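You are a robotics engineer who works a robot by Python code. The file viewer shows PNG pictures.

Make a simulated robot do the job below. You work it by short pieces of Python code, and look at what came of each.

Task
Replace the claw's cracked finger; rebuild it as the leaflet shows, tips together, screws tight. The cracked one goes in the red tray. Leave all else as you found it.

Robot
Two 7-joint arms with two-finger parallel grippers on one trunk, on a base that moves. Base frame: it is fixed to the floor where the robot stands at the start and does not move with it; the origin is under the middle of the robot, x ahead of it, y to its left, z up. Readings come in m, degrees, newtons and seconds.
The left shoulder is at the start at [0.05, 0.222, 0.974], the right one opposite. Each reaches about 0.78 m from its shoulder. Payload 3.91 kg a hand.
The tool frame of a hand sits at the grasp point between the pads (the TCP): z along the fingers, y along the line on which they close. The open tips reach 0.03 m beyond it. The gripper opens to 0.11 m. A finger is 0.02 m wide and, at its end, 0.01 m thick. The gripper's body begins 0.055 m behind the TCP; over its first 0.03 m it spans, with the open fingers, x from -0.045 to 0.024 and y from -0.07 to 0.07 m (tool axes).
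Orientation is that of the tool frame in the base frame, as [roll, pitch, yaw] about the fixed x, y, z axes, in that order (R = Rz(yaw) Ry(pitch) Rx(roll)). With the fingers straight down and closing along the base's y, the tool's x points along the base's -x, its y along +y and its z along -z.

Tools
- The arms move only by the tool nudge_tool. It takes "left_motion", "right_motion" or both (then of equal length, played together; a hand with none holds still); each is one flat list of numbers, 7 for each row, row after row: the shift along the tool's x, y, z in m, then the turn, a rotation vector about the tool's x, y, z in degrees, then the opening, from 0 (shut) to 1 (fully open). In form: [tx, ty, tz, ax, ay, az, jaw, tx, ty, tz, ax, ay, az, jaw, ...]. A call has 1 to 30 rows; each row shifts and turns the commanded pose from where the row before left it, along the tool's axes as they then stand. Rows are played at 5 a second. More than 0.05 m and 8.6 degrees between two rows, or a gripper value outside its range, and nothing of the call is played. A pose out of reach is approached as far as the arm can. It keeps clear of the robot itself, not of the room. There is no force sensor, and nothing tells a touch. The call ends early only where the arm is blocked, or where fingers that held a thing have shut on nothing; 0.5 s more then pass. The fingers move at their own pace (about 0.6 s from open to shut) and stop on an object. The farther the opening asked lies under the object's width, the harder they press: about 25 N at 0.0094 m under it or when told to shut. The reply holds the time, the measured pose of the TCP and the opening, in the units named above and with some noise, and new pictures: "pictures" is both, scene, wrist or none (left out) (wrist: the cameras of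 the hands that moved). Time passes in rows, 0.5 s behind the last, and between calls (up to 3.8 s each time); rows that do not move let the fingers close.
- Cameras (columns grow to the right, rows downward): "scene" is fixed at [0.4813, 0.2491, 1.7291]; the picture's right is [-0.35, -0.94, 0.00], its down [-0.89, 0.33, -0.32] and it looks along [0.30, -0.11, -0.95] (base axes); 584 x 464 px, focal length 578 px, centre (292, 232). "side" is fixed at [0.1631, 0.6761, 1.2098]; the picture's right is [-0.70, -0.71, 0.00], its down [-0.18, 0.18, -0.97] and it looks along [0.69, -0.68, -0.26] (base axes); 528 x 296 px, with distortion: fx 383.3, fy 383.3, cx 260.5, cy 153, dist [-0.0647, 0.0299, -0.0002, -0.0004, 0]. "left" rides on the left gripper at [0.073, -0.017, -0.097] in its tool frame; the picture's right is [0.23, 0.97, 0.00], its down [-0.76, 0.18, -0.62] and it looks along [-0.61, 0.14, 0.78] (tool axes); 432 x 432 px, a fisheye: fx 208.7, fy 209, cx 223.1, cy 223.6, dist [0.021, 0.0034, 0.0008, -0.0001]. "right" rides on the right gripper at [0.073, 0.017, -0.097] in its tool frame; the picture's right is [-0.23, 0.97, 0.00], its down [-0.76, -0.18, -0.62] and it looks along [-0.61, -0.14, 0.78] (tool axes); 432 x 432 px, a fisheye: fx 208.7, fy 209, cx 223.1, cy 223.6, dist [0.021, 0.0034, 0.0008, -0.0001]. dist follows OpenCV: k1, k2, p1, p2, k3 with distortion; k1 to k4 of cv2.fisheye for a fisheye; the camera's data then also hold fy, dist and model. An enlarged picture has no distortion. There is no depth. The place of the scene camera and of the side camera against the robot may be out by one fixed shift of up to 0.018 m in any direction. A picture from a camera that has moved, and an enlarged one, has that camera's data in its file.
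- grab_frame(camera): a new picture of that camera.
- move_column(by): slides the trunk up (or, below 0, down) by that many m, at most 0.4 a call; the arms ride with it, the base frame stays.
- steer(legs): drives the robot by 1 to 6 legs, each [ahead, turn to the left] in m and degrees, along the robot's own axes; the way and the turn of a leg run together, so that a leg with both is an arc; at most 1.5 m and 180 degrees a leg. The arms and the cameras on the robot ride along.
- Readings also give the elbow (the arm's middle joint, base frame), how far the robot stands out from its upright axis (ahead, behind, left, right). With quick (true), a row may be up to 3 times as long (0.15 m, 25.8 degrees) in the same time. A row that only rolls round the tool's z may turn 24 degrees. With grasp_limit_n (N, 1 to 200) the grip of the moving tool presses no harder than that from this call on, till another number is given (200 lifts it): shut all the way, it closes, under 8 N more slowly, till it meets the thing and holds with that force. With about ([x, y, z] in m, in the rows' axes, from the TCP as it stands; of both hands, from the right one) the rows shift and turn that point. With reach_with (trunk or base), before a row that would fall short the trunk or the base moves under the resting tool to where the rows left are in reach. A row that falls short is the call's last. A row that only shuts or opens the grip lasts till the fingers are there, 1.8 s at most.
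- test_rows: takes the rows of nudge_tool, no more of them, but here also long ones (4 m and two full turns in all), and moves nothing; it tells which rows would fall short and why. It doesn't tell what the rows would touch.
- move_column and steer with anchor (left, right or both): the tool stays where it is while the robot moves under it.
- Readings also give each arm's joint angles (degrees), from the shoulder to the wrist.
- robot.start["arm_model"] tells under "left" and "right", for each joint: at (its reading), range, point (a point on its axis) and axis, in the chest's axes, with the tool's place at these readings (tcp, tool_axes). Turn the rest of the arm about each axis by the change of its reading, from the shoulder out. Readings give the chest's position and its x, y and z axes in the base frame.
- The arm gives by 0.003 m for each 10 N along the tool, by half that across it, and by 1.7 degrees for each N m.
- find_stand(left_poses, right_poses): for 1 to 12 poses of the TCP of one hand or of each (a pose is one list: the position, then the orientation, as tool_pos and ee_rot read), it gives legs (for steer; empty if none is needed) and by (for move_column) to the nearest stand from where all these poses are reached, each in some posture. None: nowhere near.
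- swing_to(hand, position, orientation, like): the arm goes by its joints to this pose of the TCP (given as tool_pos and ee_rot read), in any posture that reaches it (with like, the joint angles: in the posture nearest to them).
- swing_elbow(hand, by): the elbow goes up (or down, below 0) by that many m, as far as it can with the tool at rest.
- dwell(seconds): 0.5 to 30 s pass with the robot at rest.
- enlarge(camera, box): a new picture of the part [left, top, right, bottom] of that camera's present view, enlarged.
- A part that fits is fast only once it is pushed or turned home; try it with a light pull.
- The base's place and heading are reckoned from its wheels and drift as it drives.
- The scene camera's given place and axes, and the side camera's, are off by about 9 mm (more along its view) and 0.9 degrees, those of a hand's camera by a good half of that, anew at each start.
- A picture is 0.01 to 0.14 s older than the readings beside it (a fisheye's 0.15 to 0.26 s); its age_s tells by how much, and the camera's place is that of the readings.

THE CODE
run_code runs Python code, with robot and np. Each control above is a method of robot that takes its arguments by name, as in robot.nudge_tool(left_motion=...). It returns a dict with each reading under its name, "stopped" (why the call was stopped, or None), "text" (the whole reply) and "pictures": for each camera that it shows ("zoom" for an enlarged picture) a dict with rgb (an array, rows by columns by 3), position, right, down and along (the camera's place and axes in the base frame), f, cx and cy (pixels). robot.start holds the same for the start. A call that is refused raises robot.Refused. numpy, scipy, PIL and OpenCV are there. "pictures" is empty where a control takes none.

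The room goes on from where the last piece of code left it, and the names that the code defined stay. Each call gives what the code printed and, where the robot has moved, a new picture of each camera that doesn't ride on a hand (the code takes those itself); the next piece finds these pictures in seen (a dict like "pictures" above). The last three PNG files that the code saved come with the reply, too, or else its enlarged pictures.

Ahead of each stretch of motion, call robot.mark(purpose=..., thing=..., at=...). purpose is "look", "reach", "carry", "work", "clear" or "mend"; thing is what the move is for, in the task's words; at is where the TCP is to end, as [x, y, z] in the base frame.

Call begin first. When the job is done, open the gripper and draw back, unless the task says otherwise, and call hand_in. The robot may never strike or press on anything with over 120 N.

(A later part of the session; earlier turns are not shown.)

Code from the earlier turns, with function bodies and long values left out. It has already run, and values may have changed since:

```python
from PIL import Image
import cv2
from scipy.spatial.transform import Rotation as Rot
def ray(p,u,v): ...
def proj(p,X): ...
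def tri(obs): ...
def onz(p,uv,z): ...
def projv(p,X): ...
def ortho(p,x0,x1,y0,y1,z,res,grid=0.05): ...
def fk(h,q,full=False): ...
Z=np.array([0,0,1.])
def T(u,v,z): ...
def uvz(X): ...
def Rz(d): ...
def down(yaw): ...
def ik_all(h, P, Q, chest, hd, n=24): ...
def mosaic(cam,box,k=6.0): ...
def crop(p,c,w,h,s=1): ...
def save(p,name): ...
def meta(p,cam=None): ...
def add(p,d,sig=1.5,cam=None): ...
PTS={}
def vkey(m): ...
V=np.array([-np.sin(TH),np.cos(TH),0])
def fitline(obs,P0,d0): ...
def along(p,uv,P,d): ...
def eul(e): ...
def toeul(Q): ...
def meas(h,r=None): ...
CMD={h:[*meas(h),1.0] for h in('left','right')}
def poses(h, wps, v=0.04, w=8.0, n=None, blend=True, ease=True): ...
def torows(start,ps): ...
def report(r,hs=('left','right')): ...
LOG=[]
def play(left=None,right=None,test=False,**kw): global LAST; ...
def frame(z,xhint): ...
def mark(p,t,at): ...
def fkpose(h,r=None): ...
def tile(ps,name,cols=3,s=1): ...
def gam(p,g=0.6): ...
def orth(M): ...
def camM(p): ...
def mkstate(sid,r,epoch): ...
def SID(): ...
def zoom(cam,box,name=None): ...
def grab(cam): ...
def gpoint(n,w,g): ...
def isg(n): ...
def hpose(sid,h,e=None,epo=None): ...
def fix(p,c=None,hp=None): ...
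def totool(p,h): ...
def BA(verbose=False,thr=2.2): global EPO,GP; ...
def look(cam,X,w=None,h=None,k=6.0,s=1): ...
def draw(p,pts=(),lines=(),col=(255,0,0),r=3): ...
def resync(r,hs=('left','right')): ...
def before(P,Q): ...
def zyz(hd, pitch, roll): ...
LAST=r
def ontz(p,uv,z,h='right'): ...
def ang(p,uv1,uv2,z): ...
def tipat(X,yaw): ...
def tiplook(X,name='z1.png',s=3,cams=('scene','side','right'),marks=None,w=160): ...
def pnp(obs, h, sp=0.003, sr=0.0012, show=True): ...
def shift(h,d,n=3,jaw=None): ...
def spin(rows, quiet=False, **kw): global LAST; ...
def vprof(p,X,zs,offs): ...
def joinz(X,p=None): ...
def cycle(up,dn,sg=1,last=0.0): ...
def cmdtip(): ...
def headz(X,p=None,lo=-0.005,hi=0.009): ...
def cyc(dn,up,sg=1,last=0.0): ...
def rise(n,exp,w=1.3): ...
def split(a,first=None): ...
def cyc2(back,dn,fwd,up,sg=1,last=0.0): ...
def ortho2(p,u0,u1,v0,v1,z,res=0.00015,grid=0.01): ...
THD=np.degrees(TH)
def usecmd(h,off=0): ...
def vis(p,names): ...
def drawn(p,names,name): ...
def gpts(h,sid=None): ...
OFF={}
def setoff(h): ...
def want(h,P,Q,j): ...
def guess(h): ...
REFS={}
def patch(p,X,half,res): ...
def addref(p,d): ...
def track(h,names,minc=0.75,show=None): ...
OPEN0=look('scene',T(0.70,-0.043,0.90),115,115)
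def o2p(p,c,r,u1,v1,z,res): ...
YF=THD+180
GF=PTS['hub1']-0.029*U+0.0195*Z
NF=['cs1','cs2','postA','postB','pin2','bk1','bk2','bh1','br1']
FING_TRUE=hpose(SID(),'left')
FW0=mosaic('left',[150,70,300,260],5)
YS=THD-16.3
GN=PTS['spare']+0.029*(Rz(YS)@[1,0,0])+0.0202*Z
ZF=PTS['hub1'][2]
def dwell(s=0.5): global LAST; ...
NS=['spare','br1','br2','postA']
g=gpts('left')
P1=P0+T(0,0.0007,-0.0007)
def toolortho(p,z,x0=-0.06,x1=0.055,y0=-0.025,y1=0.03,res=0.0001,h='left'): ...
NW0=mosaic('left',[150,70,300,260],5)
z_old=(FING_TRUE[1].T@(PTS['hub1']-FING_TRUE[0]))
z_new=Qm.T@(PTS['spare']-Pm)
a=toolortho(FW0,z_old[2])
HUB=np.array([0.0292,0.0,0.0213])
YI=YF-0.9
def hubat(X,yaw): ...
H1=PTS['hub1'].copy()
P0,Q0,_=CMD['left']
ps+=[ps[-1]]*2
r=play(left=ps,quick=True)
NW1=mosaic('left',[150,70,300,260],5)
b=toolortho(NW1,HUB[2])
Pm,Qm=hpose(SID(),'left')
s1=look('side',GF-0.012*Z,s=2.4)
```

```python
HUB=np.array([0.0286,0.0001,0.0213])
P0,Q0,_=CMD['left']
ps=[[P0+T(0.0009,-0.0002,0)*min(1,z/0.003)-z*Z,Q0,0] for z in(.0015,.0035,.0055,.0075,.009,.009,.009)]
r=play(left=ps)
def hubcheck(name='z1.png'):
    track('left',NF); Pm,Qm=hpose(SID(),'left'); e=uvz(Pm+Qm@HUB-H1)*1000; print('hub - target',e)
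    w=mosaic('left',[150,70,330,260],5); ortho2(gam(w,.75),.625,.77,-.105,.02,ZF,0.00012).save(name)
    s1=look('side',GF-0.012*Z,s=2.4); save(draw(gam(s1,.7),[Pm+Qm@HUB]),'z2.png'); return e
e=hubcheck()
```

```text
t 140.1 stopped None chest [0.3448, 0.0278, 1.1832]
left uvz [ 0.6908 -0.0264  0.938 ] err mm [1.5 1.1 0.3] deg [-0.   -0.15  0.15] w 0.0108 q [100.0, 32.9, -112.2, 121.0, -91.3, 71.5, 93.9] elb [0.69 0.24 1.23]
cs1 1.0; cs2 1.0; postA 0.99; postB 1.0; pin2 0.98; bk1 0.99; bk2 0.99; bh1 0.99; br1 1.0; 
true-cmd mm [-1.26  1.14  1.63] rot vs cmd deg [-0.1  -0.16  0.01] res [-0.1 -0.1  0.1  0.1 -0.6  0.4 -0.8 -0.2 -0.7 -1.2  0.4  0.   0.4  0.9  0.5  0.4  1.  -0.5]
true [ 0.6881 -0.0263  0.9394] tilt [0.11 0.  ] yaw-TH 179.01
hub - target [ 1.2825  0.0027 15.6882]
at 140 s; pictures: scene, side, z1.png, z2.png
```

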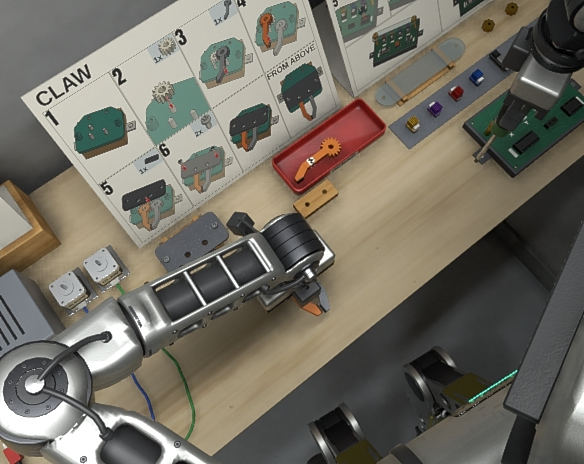

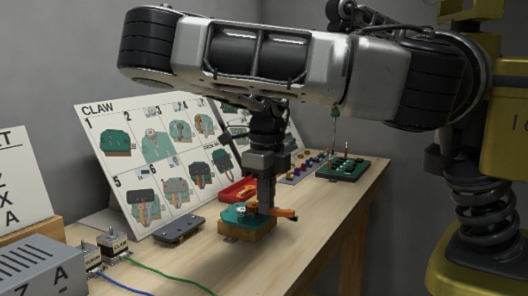

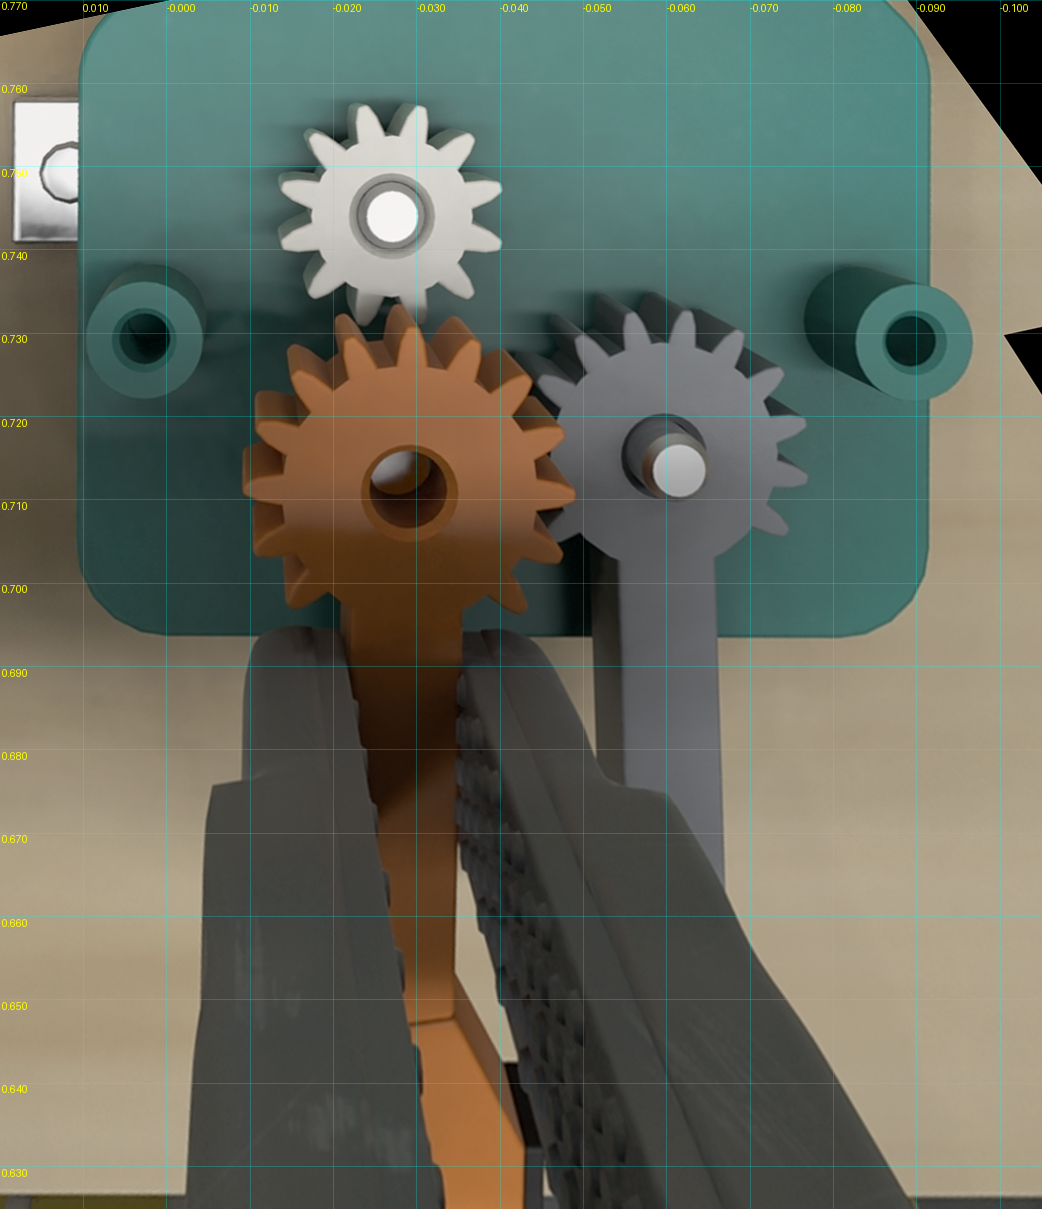

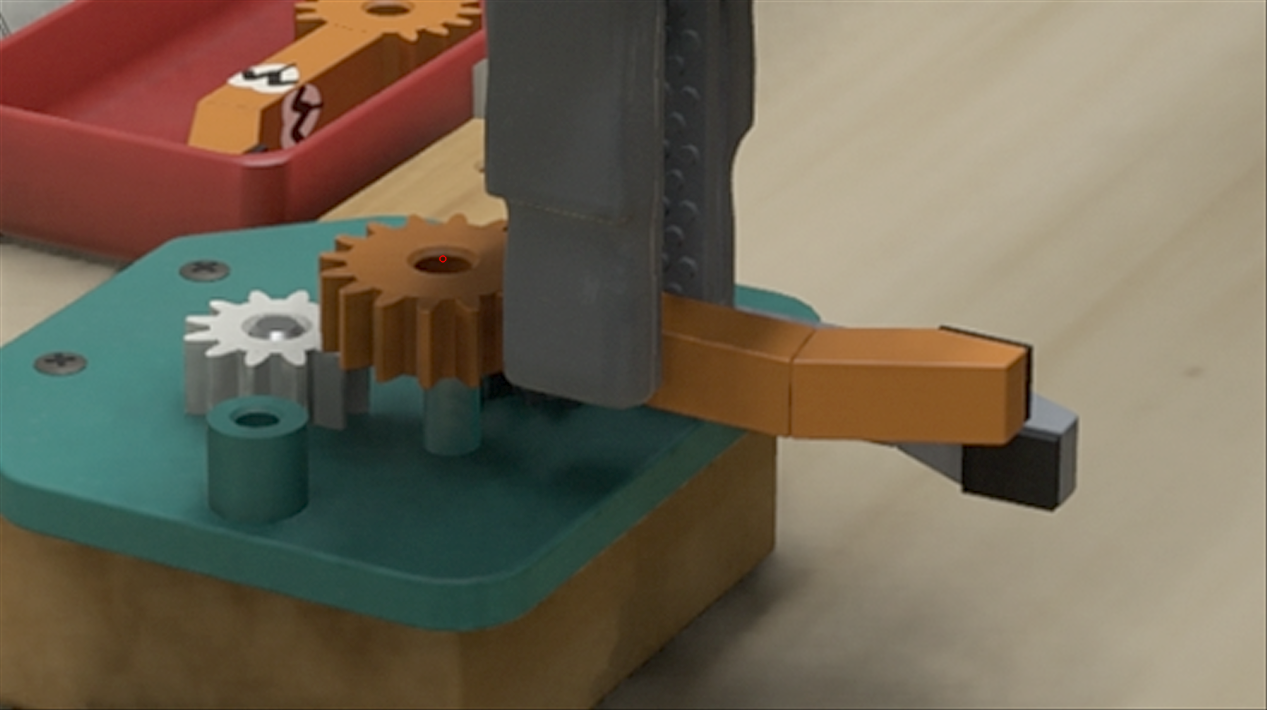

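```python
P0,Q0,_=CMD['left']
ps=[[P0+T(du,0,-z),Q0,0] for du,z in((-.0008,0),(-.0013,.0003),(-.0013,.001),(-.0013,.001),(-.0013,.001))]
r=play(left=ps); e=hubcheck()
```

```text
t 141.2 stopped None chest [0.345, 0.0279, 1.1831]
left uvz [ 0.6897 -0.0278  0.9389] err mm [ 1.6 -0.4  2.2] deg [0.   0.05 0.15] w 0.0108 q [99.9, 32.6, -112.1, 120.9, -91.2, 71.6, 94.0] elb [0.69 0.25 1.22]
cs1 0.99; cs2 1.0; postA 0.99; postB 1.0; pin2 0.99; bk1 1.0; bk2 0.99; bh1 0.99; br1 1.0; 
true-cmd mm [-0.83  0.64  1.68] rot vs cmd deg [0.09 0.04 0.08] res [ 0.4 -0.2  0.6  0.2 -0.3  1.  -0.3 -0.2  0.2 -0.5 -0.5 -0.3 -0.   0.5  0.   0.1 -0.2 -0.6]
true [ 0.6872 -0.0268  0.9384] tilt [-0.09  0.19] yaw-TH 179.08
hub - target [ 0.3346 -0.3903 14.6348]
at 141 s; pictures: scene, side, z1.png, z2.png
```

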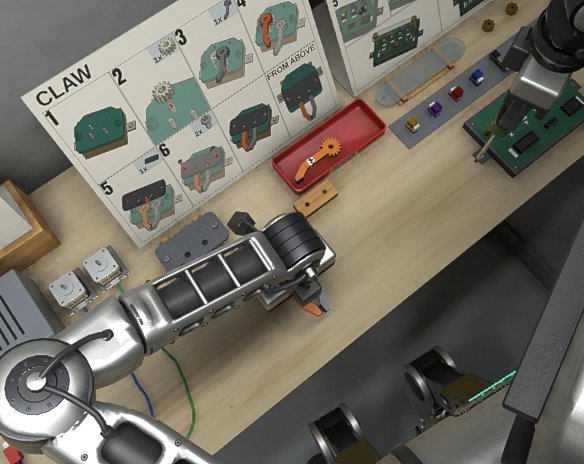

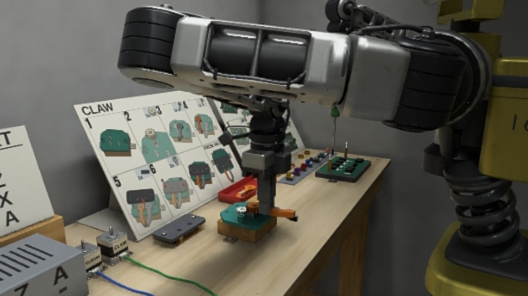

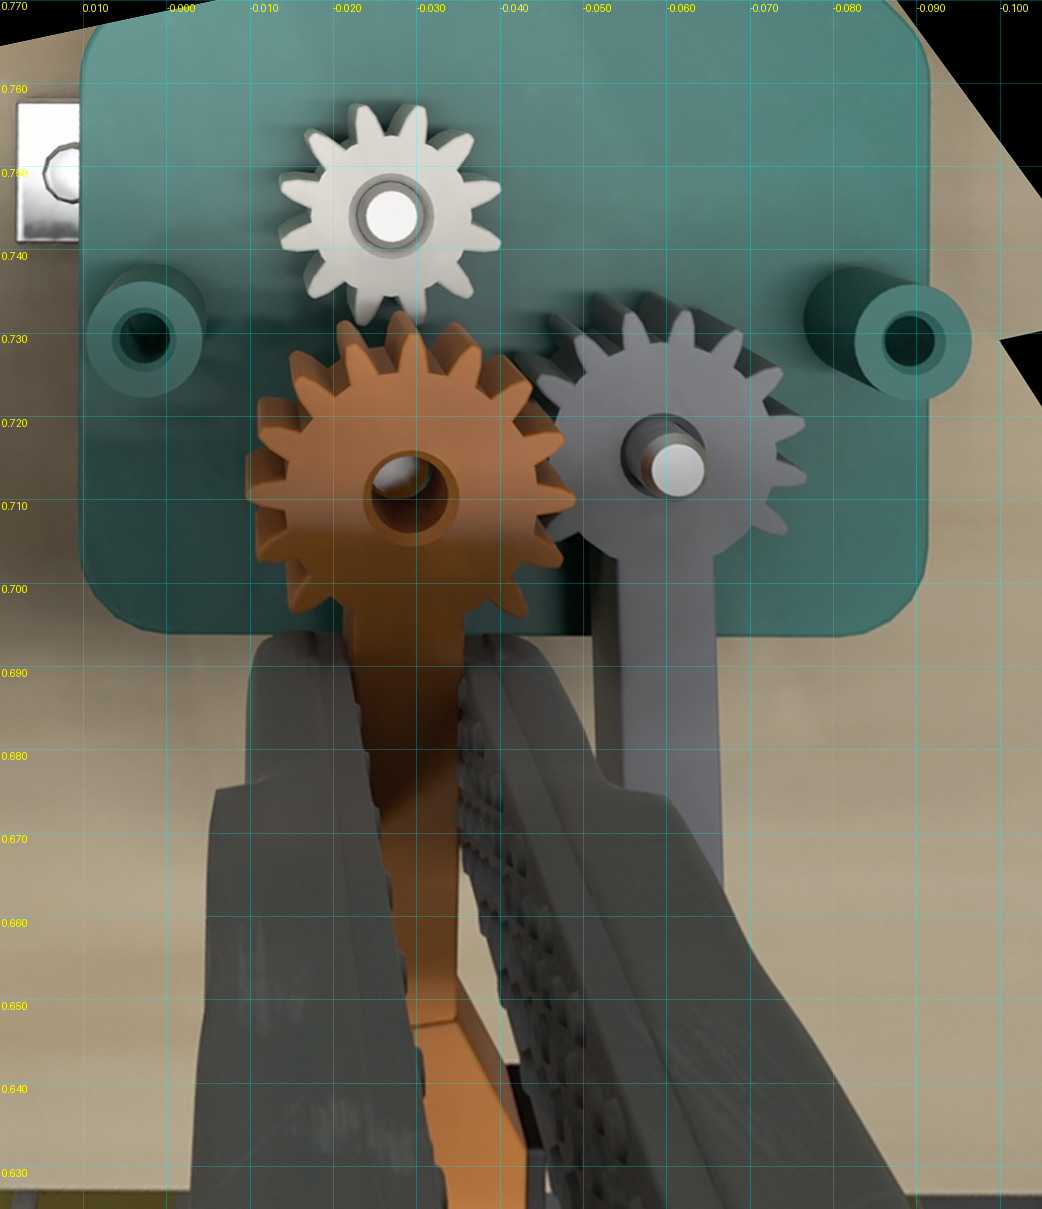

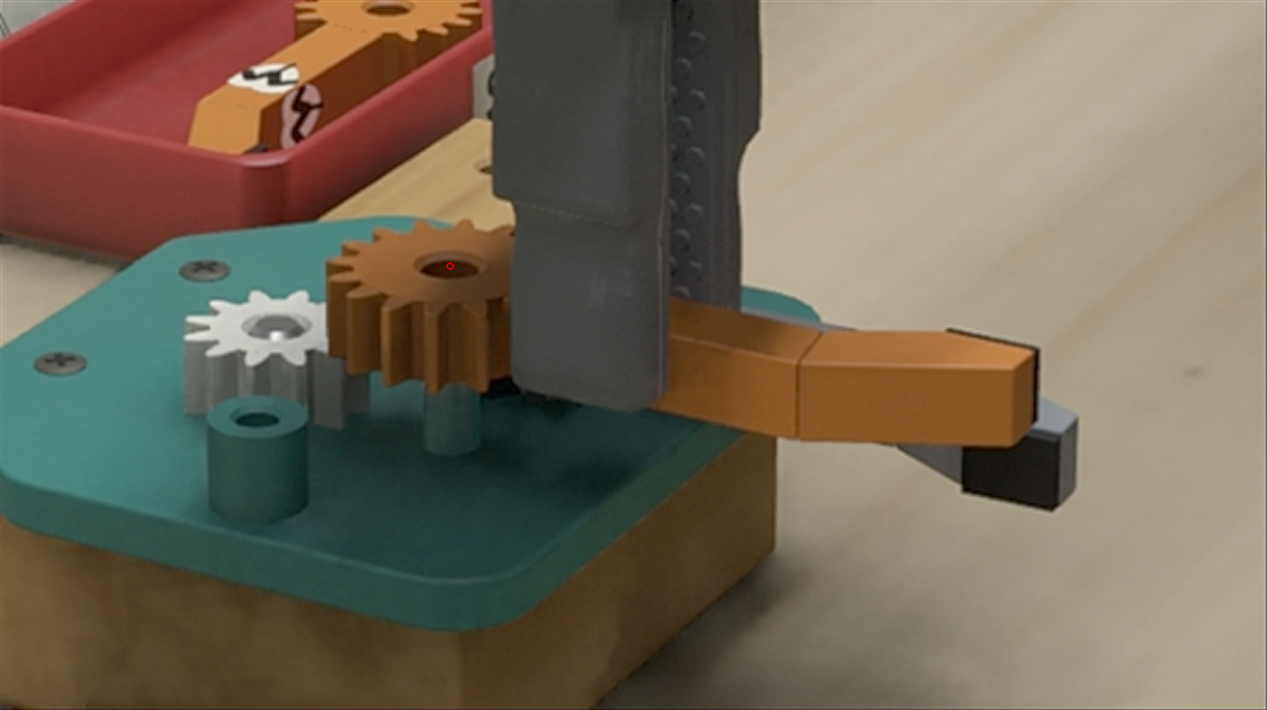

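```python
P0,Q0,_=CMD['left']
ps=[[P0+T(-.0004,.0003,-z),Q0,0] for z in(.001,.0025,.004,.006,.006,.006)]
r=play(left=ps); e=hubcheck()
```

```text
t 142.5 stopped None chest [0.3455, 0.0278, 1.1831]
left uvz [ 0.6882 -0.0277  0.9301] err mm [ 0.6 -0.5 -0.6] deg [-0.1   0.05  0.05] w 0.0108 q [99.1, 32.7, -112.8, 121.0, -92.5, 70.9, 94.3] elb [0.7  0.25 1.22]
cs1 1.0; cs2 1.0; postA 1.0; postB 1.0; pin2 0.99; bk1 1.0; bk2 1.0; bh1 0.99; br1 1.0; 
true-cmd mm [-1.03  0.88  0.6 ] rot vs cmd deg [-0.    0.01 -0.03] res [ 0.3 -0.   0.6  0.3 -0.3  1.  -0.3  0.  -0.1 -0.7 -0.6  0.1  0.1  0.4  0.2 -0.2 -0.1 -1.2]
true [ 0.6866 -0.0262  0.9313] tilt [-0.06  0.1 ] yaw-TH 178.97
hub - target [-0.2552  0.0639  7.5673]
at 143 s; pictures: scene, side, z1.png, z2.png
```

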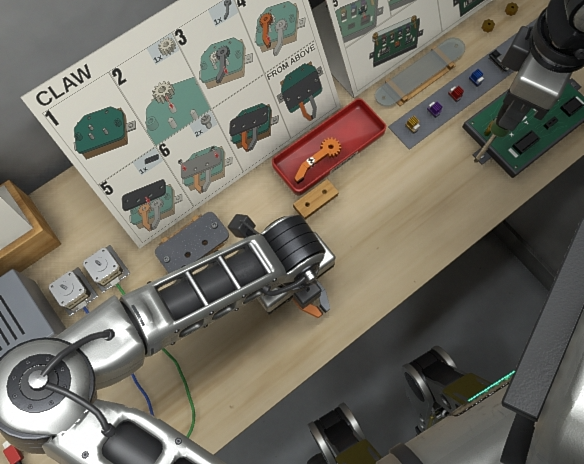

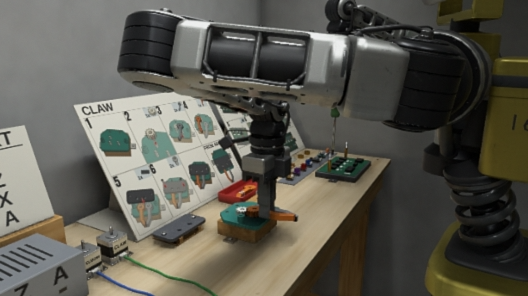

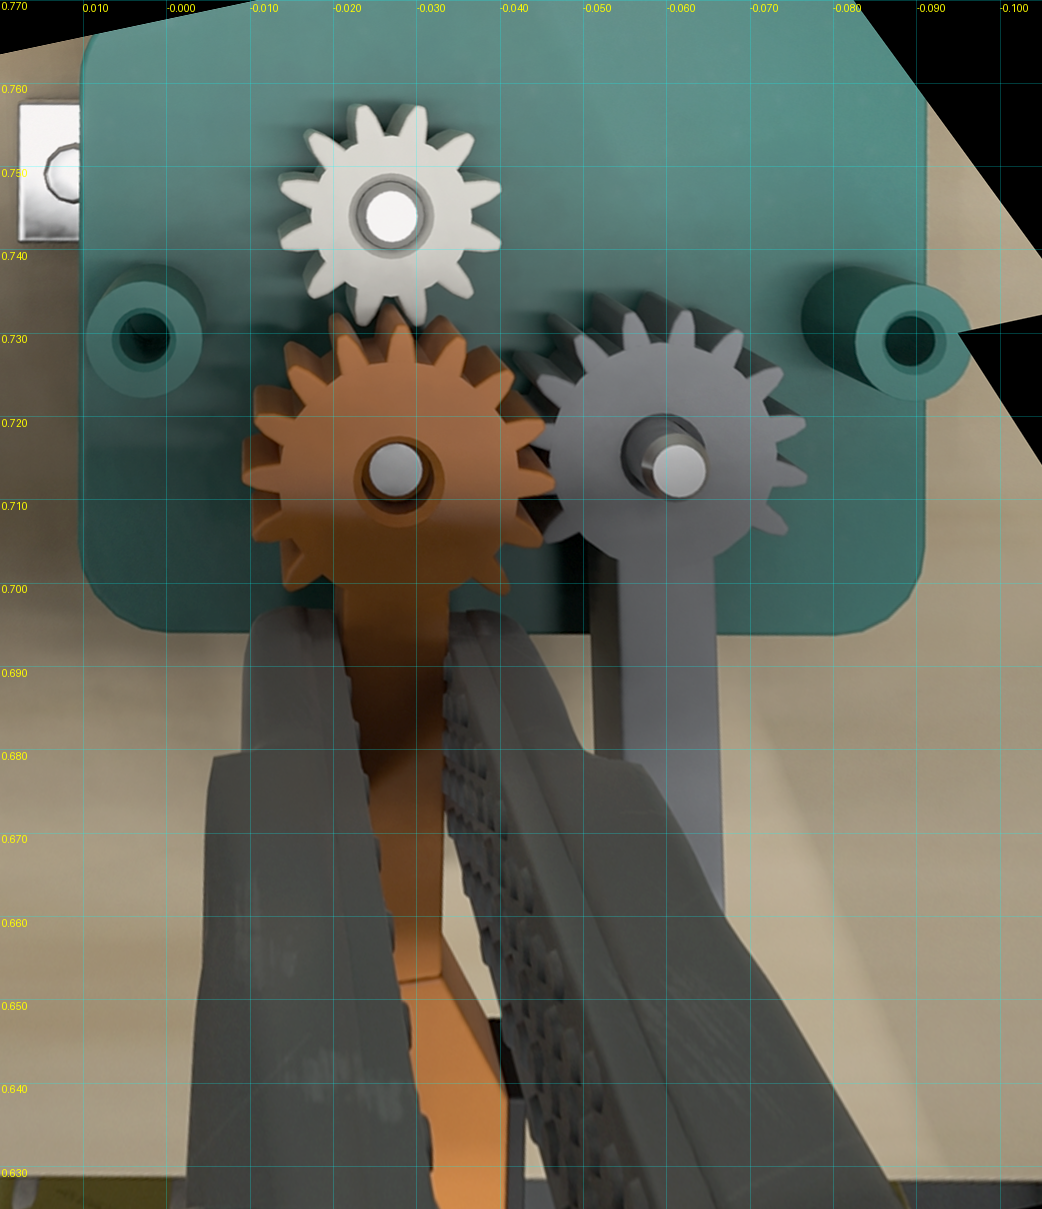

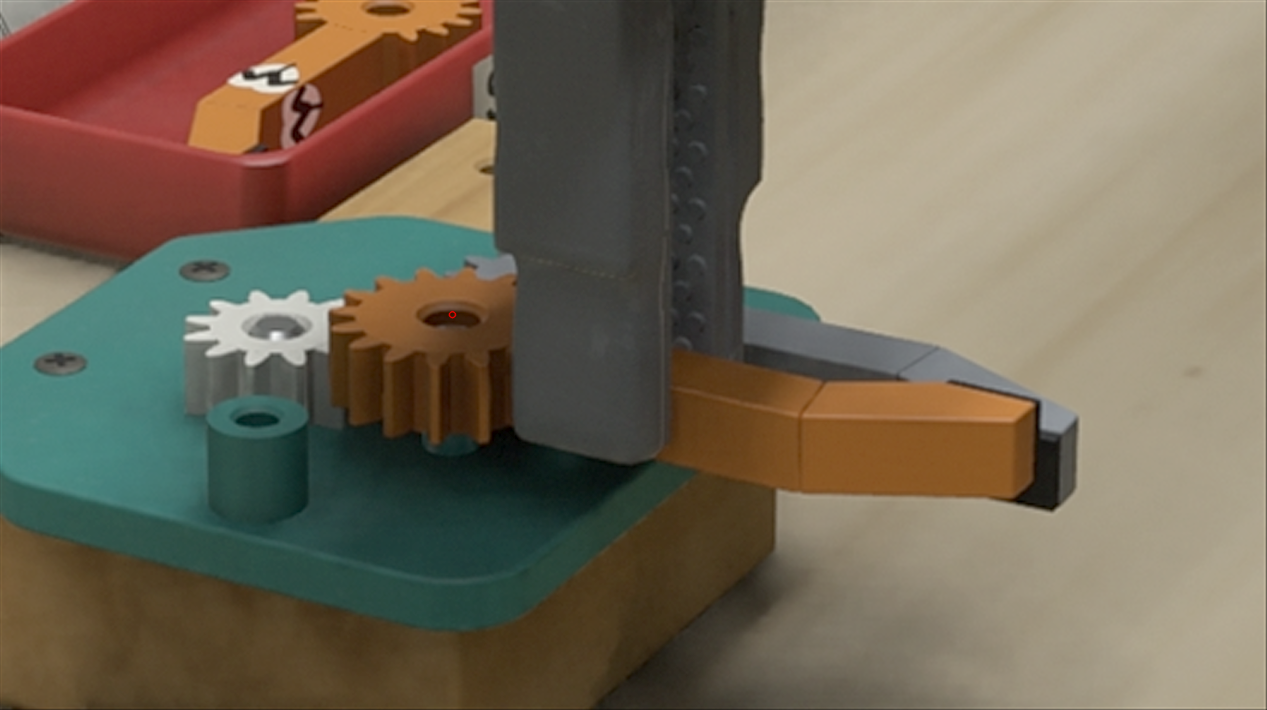

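```python
def turnhub(p,a):
    X=p[0]+p[1]@HUB; Q=Rz(a)@p[1]; return [X-Q@HUB,Q,p[2]]
P0,Q0,_=CMD['left']
mark('work','new finger',P0-0.0086*Z)
ps=[[P0+T(.0001,0,-z),Q0,0] for z in(.002,.0045,.007,.0086)]
ps+=[turnhub(ps[-1],a) for a in(0.6,1.2,1.2,1.2)]
r=play(left=ps); e=hubcheck()
def tips(name='z3.png'):
    p=look('scene',T(0.655,-0.043,0.90)); i0=np.array(ortho2(OPEN0,.62,.69,-.08,-.005,ZF,0.0001,0)); i1=np.array(ortho2(p,.62,.69,-.08,-.005,ZF,0.0001))
    e0=cv2.Canny(cv2.GaussianBlur(i0,(0,0),1.5),25,60)>0; i2=i1.copy(); i2[e0]=(255,0,0); Image.fromarray(np.hstack([i1,i2])).save(name)
tips()
```

```text
t 144.2 stopped None chest [0.3452, 0.028, 1.1831]
left uvz [ 0.6892 -0.0285  0.9234] err mm [ 1.5 -0.8  1.3] deg [ 0.2  -0.05  0.05] w 0.0108 q [98.0, 32.1, -113.3, 120.5, -93.9, 70.5, 96.0] elb [0.7  0.24 1.21]
cs1 1.0; cs2 1.0; postA 1.0; postB 1.0; pin2 0.98; bk1 1.0; bk2 1.0; bh1 0.99; br1 1.0; 
true-cmd mm [-1.12  0.57  1.44] rot vs cmd deg [ 0.18 -0.16 -0.07] res [ 0.3  0.3  0.1  0.6 -0.4  0.5 -0.4  0.1 -0.3 -0.6 -0.1 -0.4  0.5 -0.1 -0.   0.5  0.3 -1.3]
true [ 0.6866 -0.0271  0.9236] tilt [0.11 0.28] yaw-TH 180.13
hub - target [-0.1841 -0.1984 -0.1097]
at 144 s; pictures: scene, side, z1.png, z2.png, z3.png
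```

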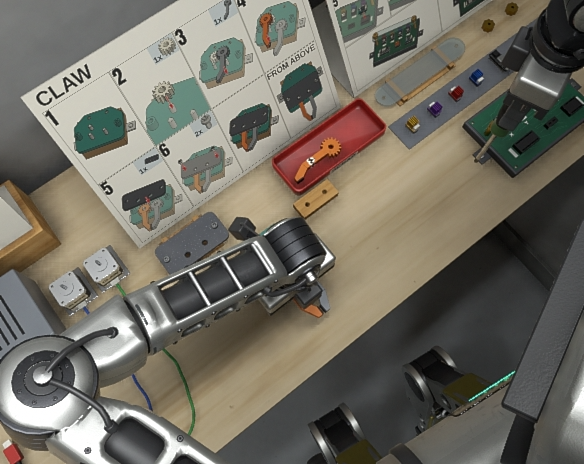

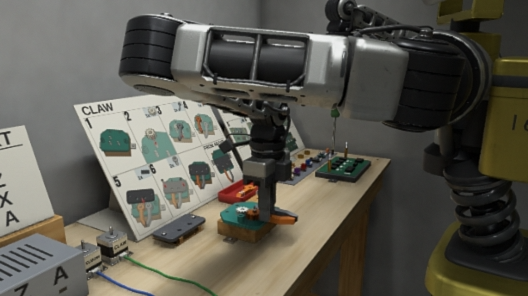

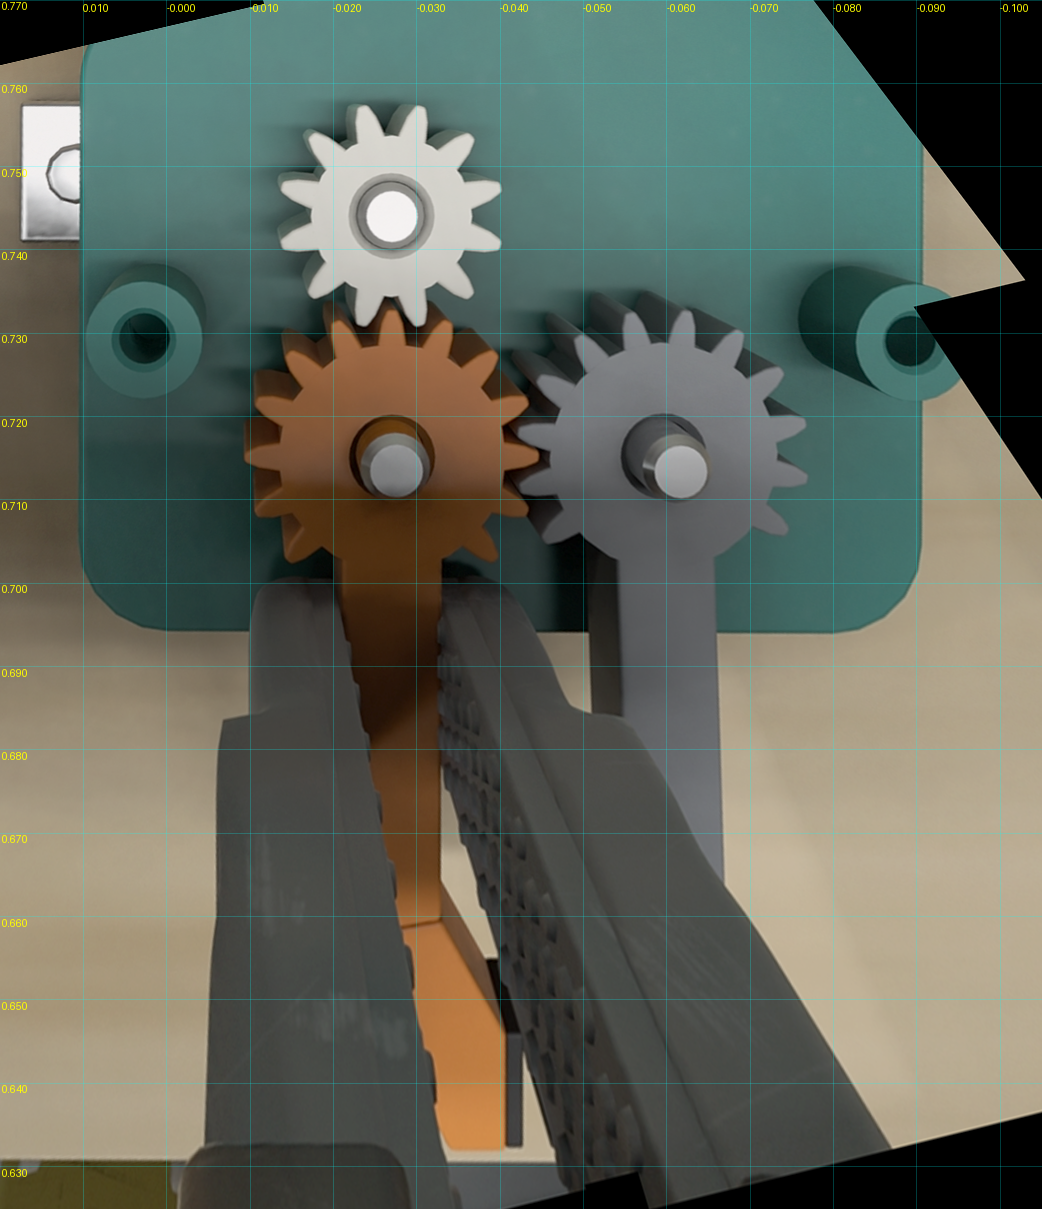

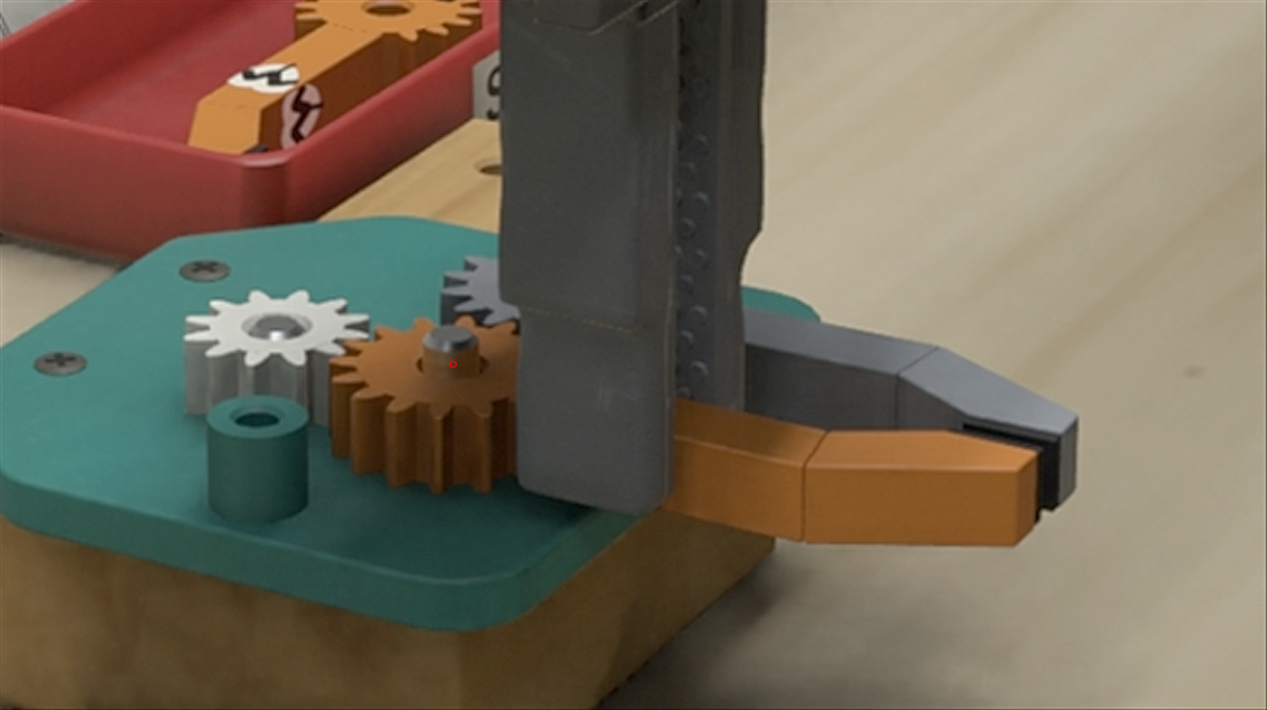

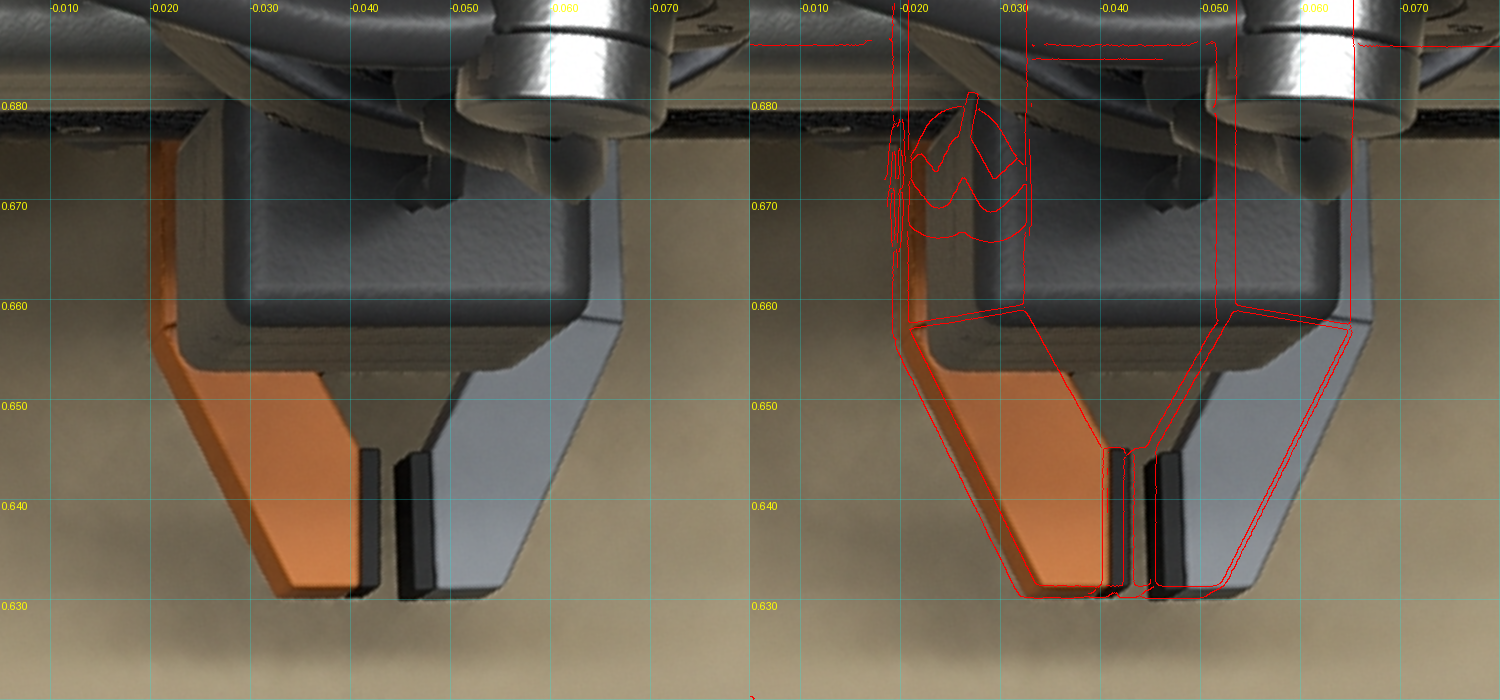

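```python
p0=list(CMD['left'])
ps=[turnhub(p0,a) for a in(0.5,1.0,1.4,1.8,1.8,1.8)]
mark('work','new finger',ps[-1][0])
r=play(left=ps); e=hubcheck(); tips()
```

```text
t 145.5 stopped None chest [0.3452, 0.028, 1.1831]
left uvz [ 0.6896 -0.0283  0.9218] err mm [ 1.8  0.3 -0.3] deg [ 0.11 -0.15  0.05] w 0.0108 q [97.9, 31.9, -113.1, 120.4, -93.8, 70.6, 97.9] elb [0.7  0.24 1.21]
cs1 0.99; cs2 0.99; postA 1.0; postB 1.0; pin2 0.98; bk1 0.99; bk2 1.0; bh1 0.99; br1 1.0; 
true-cmd mm [-1.11  0.53  1.34] rot vs cmd deg [ 0.14 -0.15 -0.  ] res [ 0.1  0.1  0.3  0.3 -0.5  0.7 -0.3  0.  -0.1 -0.5 -0.5 -0.1  0.5 -0.4  0.2  0.5  0.3 -0.9]
true [ 0.6866 -0.0281  0.9235] tilt [0.1  0.24] yaw-TH 182.0
hub - target [-0.1753 -0.2208 -0.2087]
at 146 s; pictures: scene, side, z1.png, z2.png, z3.png
```

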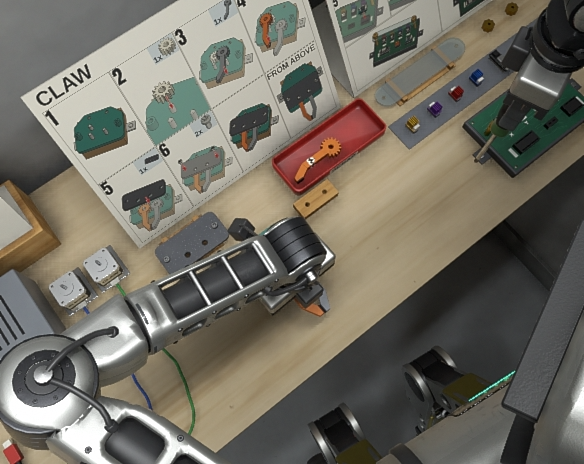

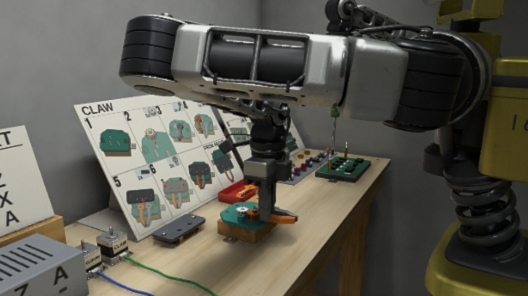

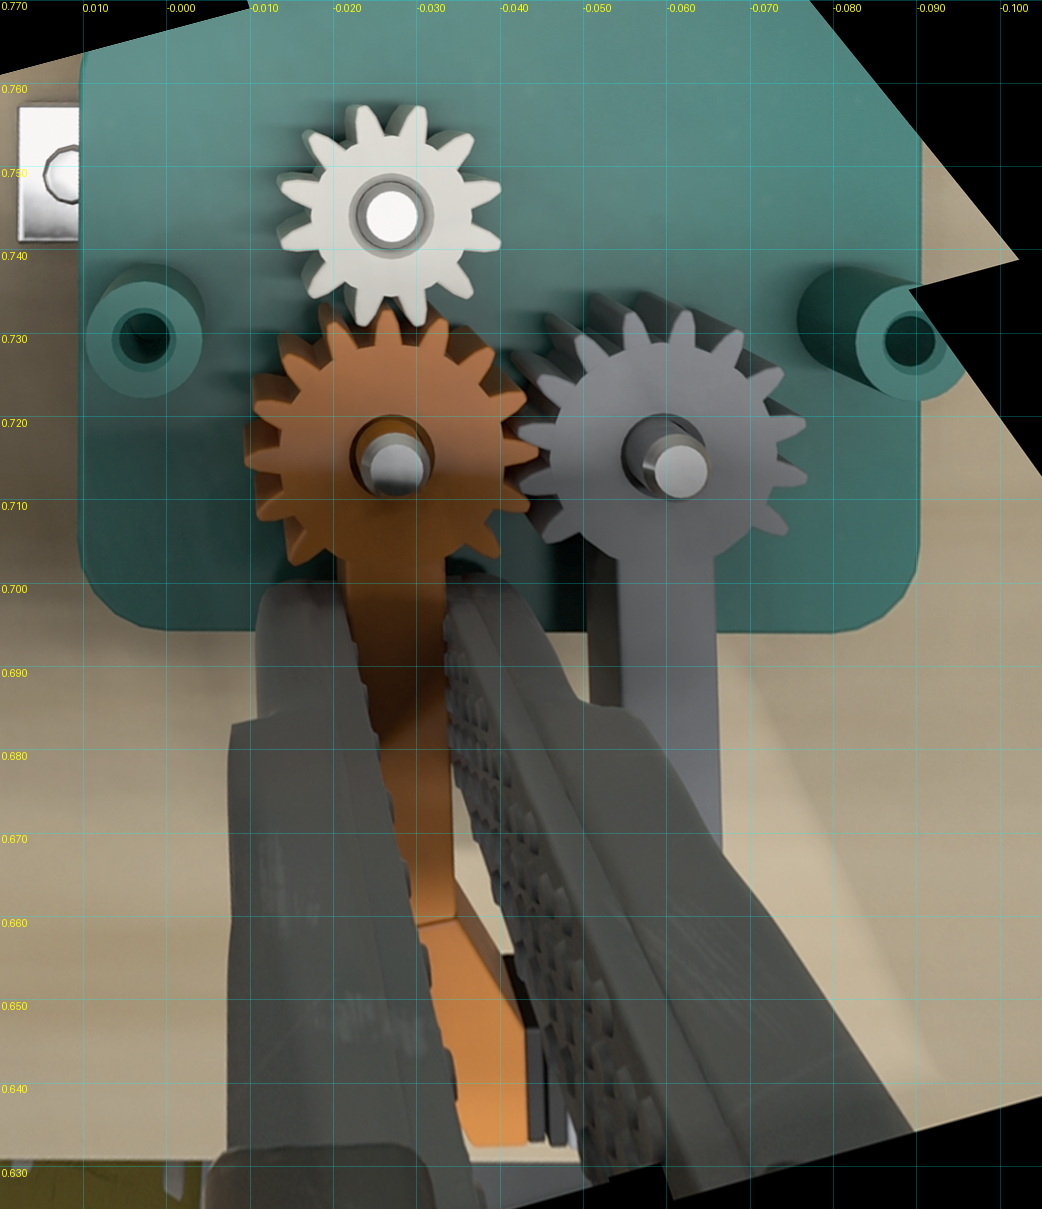

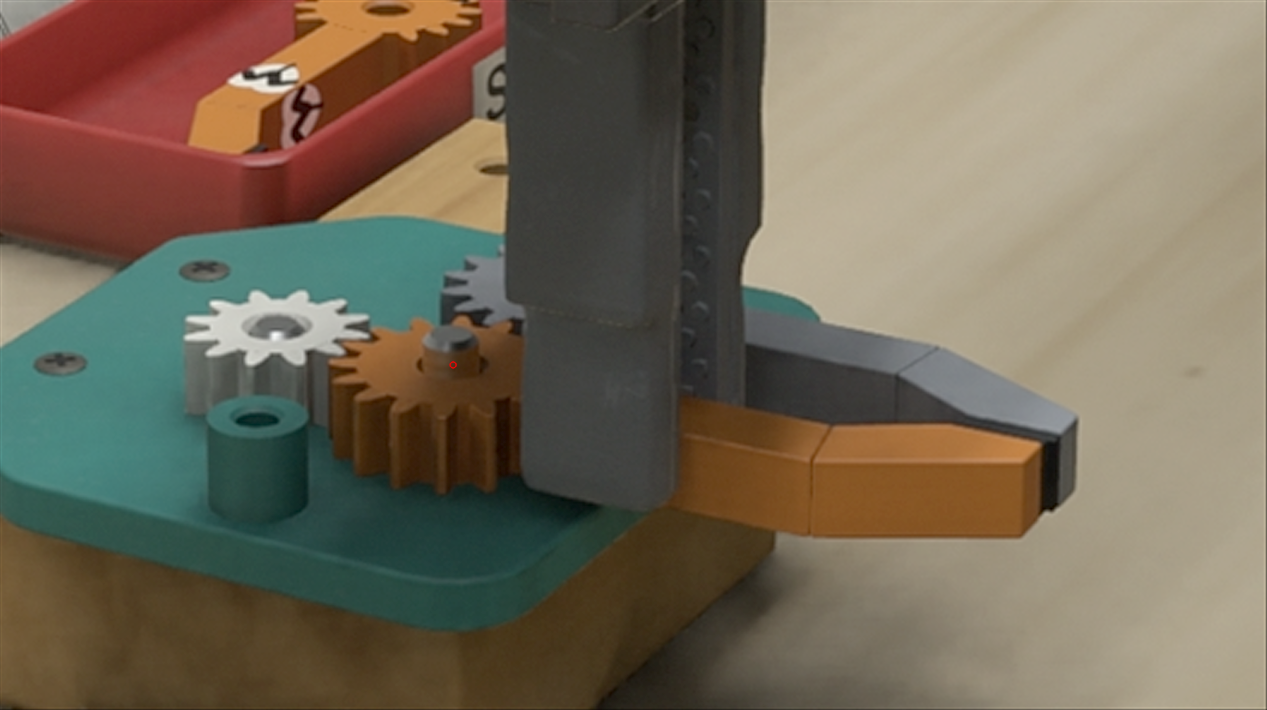

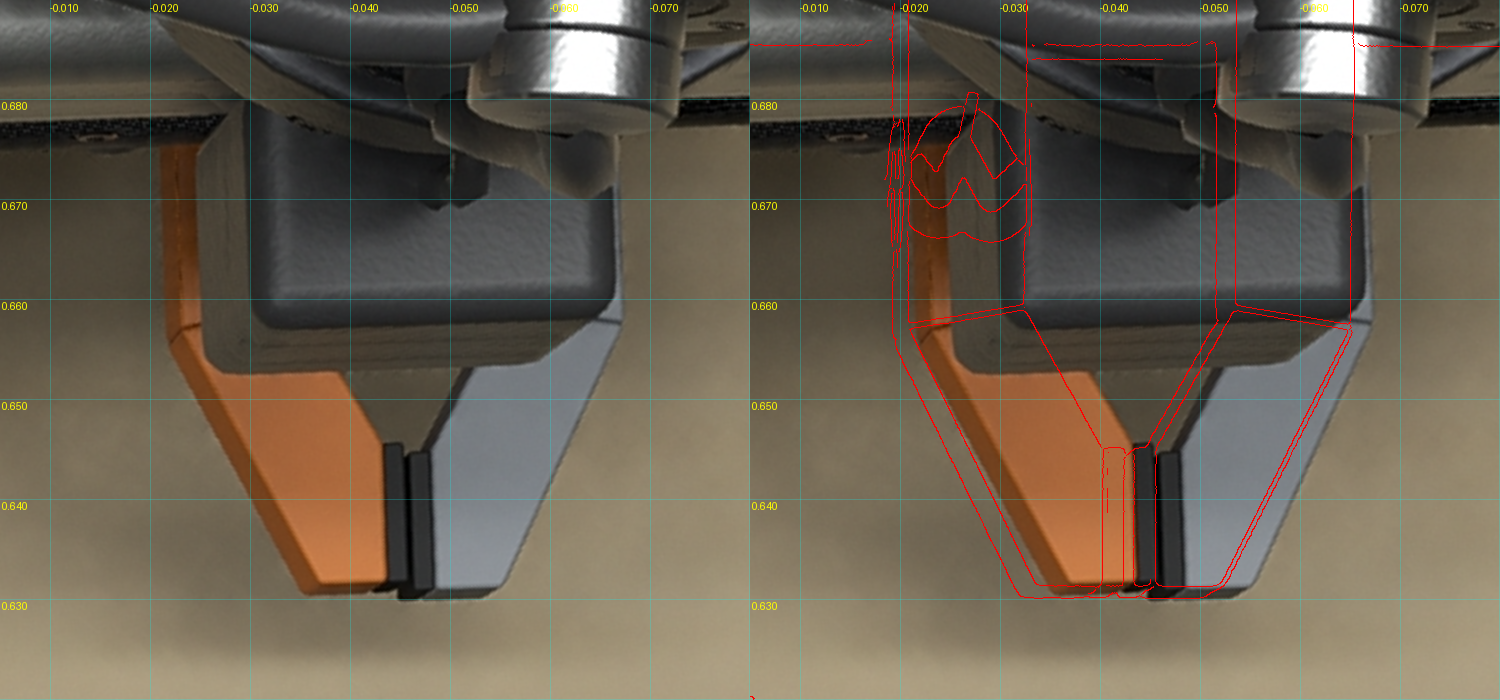

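```python
P0,Q0,_=CMD['left']
mark('clear','new finger',P0+0.022*Z)
r=play(left=[[P0,Q0,0.08],[P0,Q0,0.175]]+[[P0+z*Z+0.0005*V,Q0,0.175] for z in(.003,.009,.016,.022)])
tips(); s1=look('side',GF-0.012*Z,s=2.4); save(gam(s1,.7),'z2.png')
p=look('scene',T(0.85,0.046,0.872),110,100); ortho2(p,.81,.90,-.025,.115,0.8724,0.00012).save('z1.png'); RK=p
```

```text
t 147.3 stopped None chest [0.3452, 0.0279, 1.1831]
left uvz [ 0.6871 -0.0262  0.9445] err mm [-0.6  2.   0.4] deg [ 0.01 -0.15  0.15] w 0.0196 q [100.1, 33.2, -111.1, 121.8, -90.9, 72.4, 97.3] elb [0.69 0.25 1.22]
at 147 s; pictures: scene, side, z3.png, z2.png, z1.png
```

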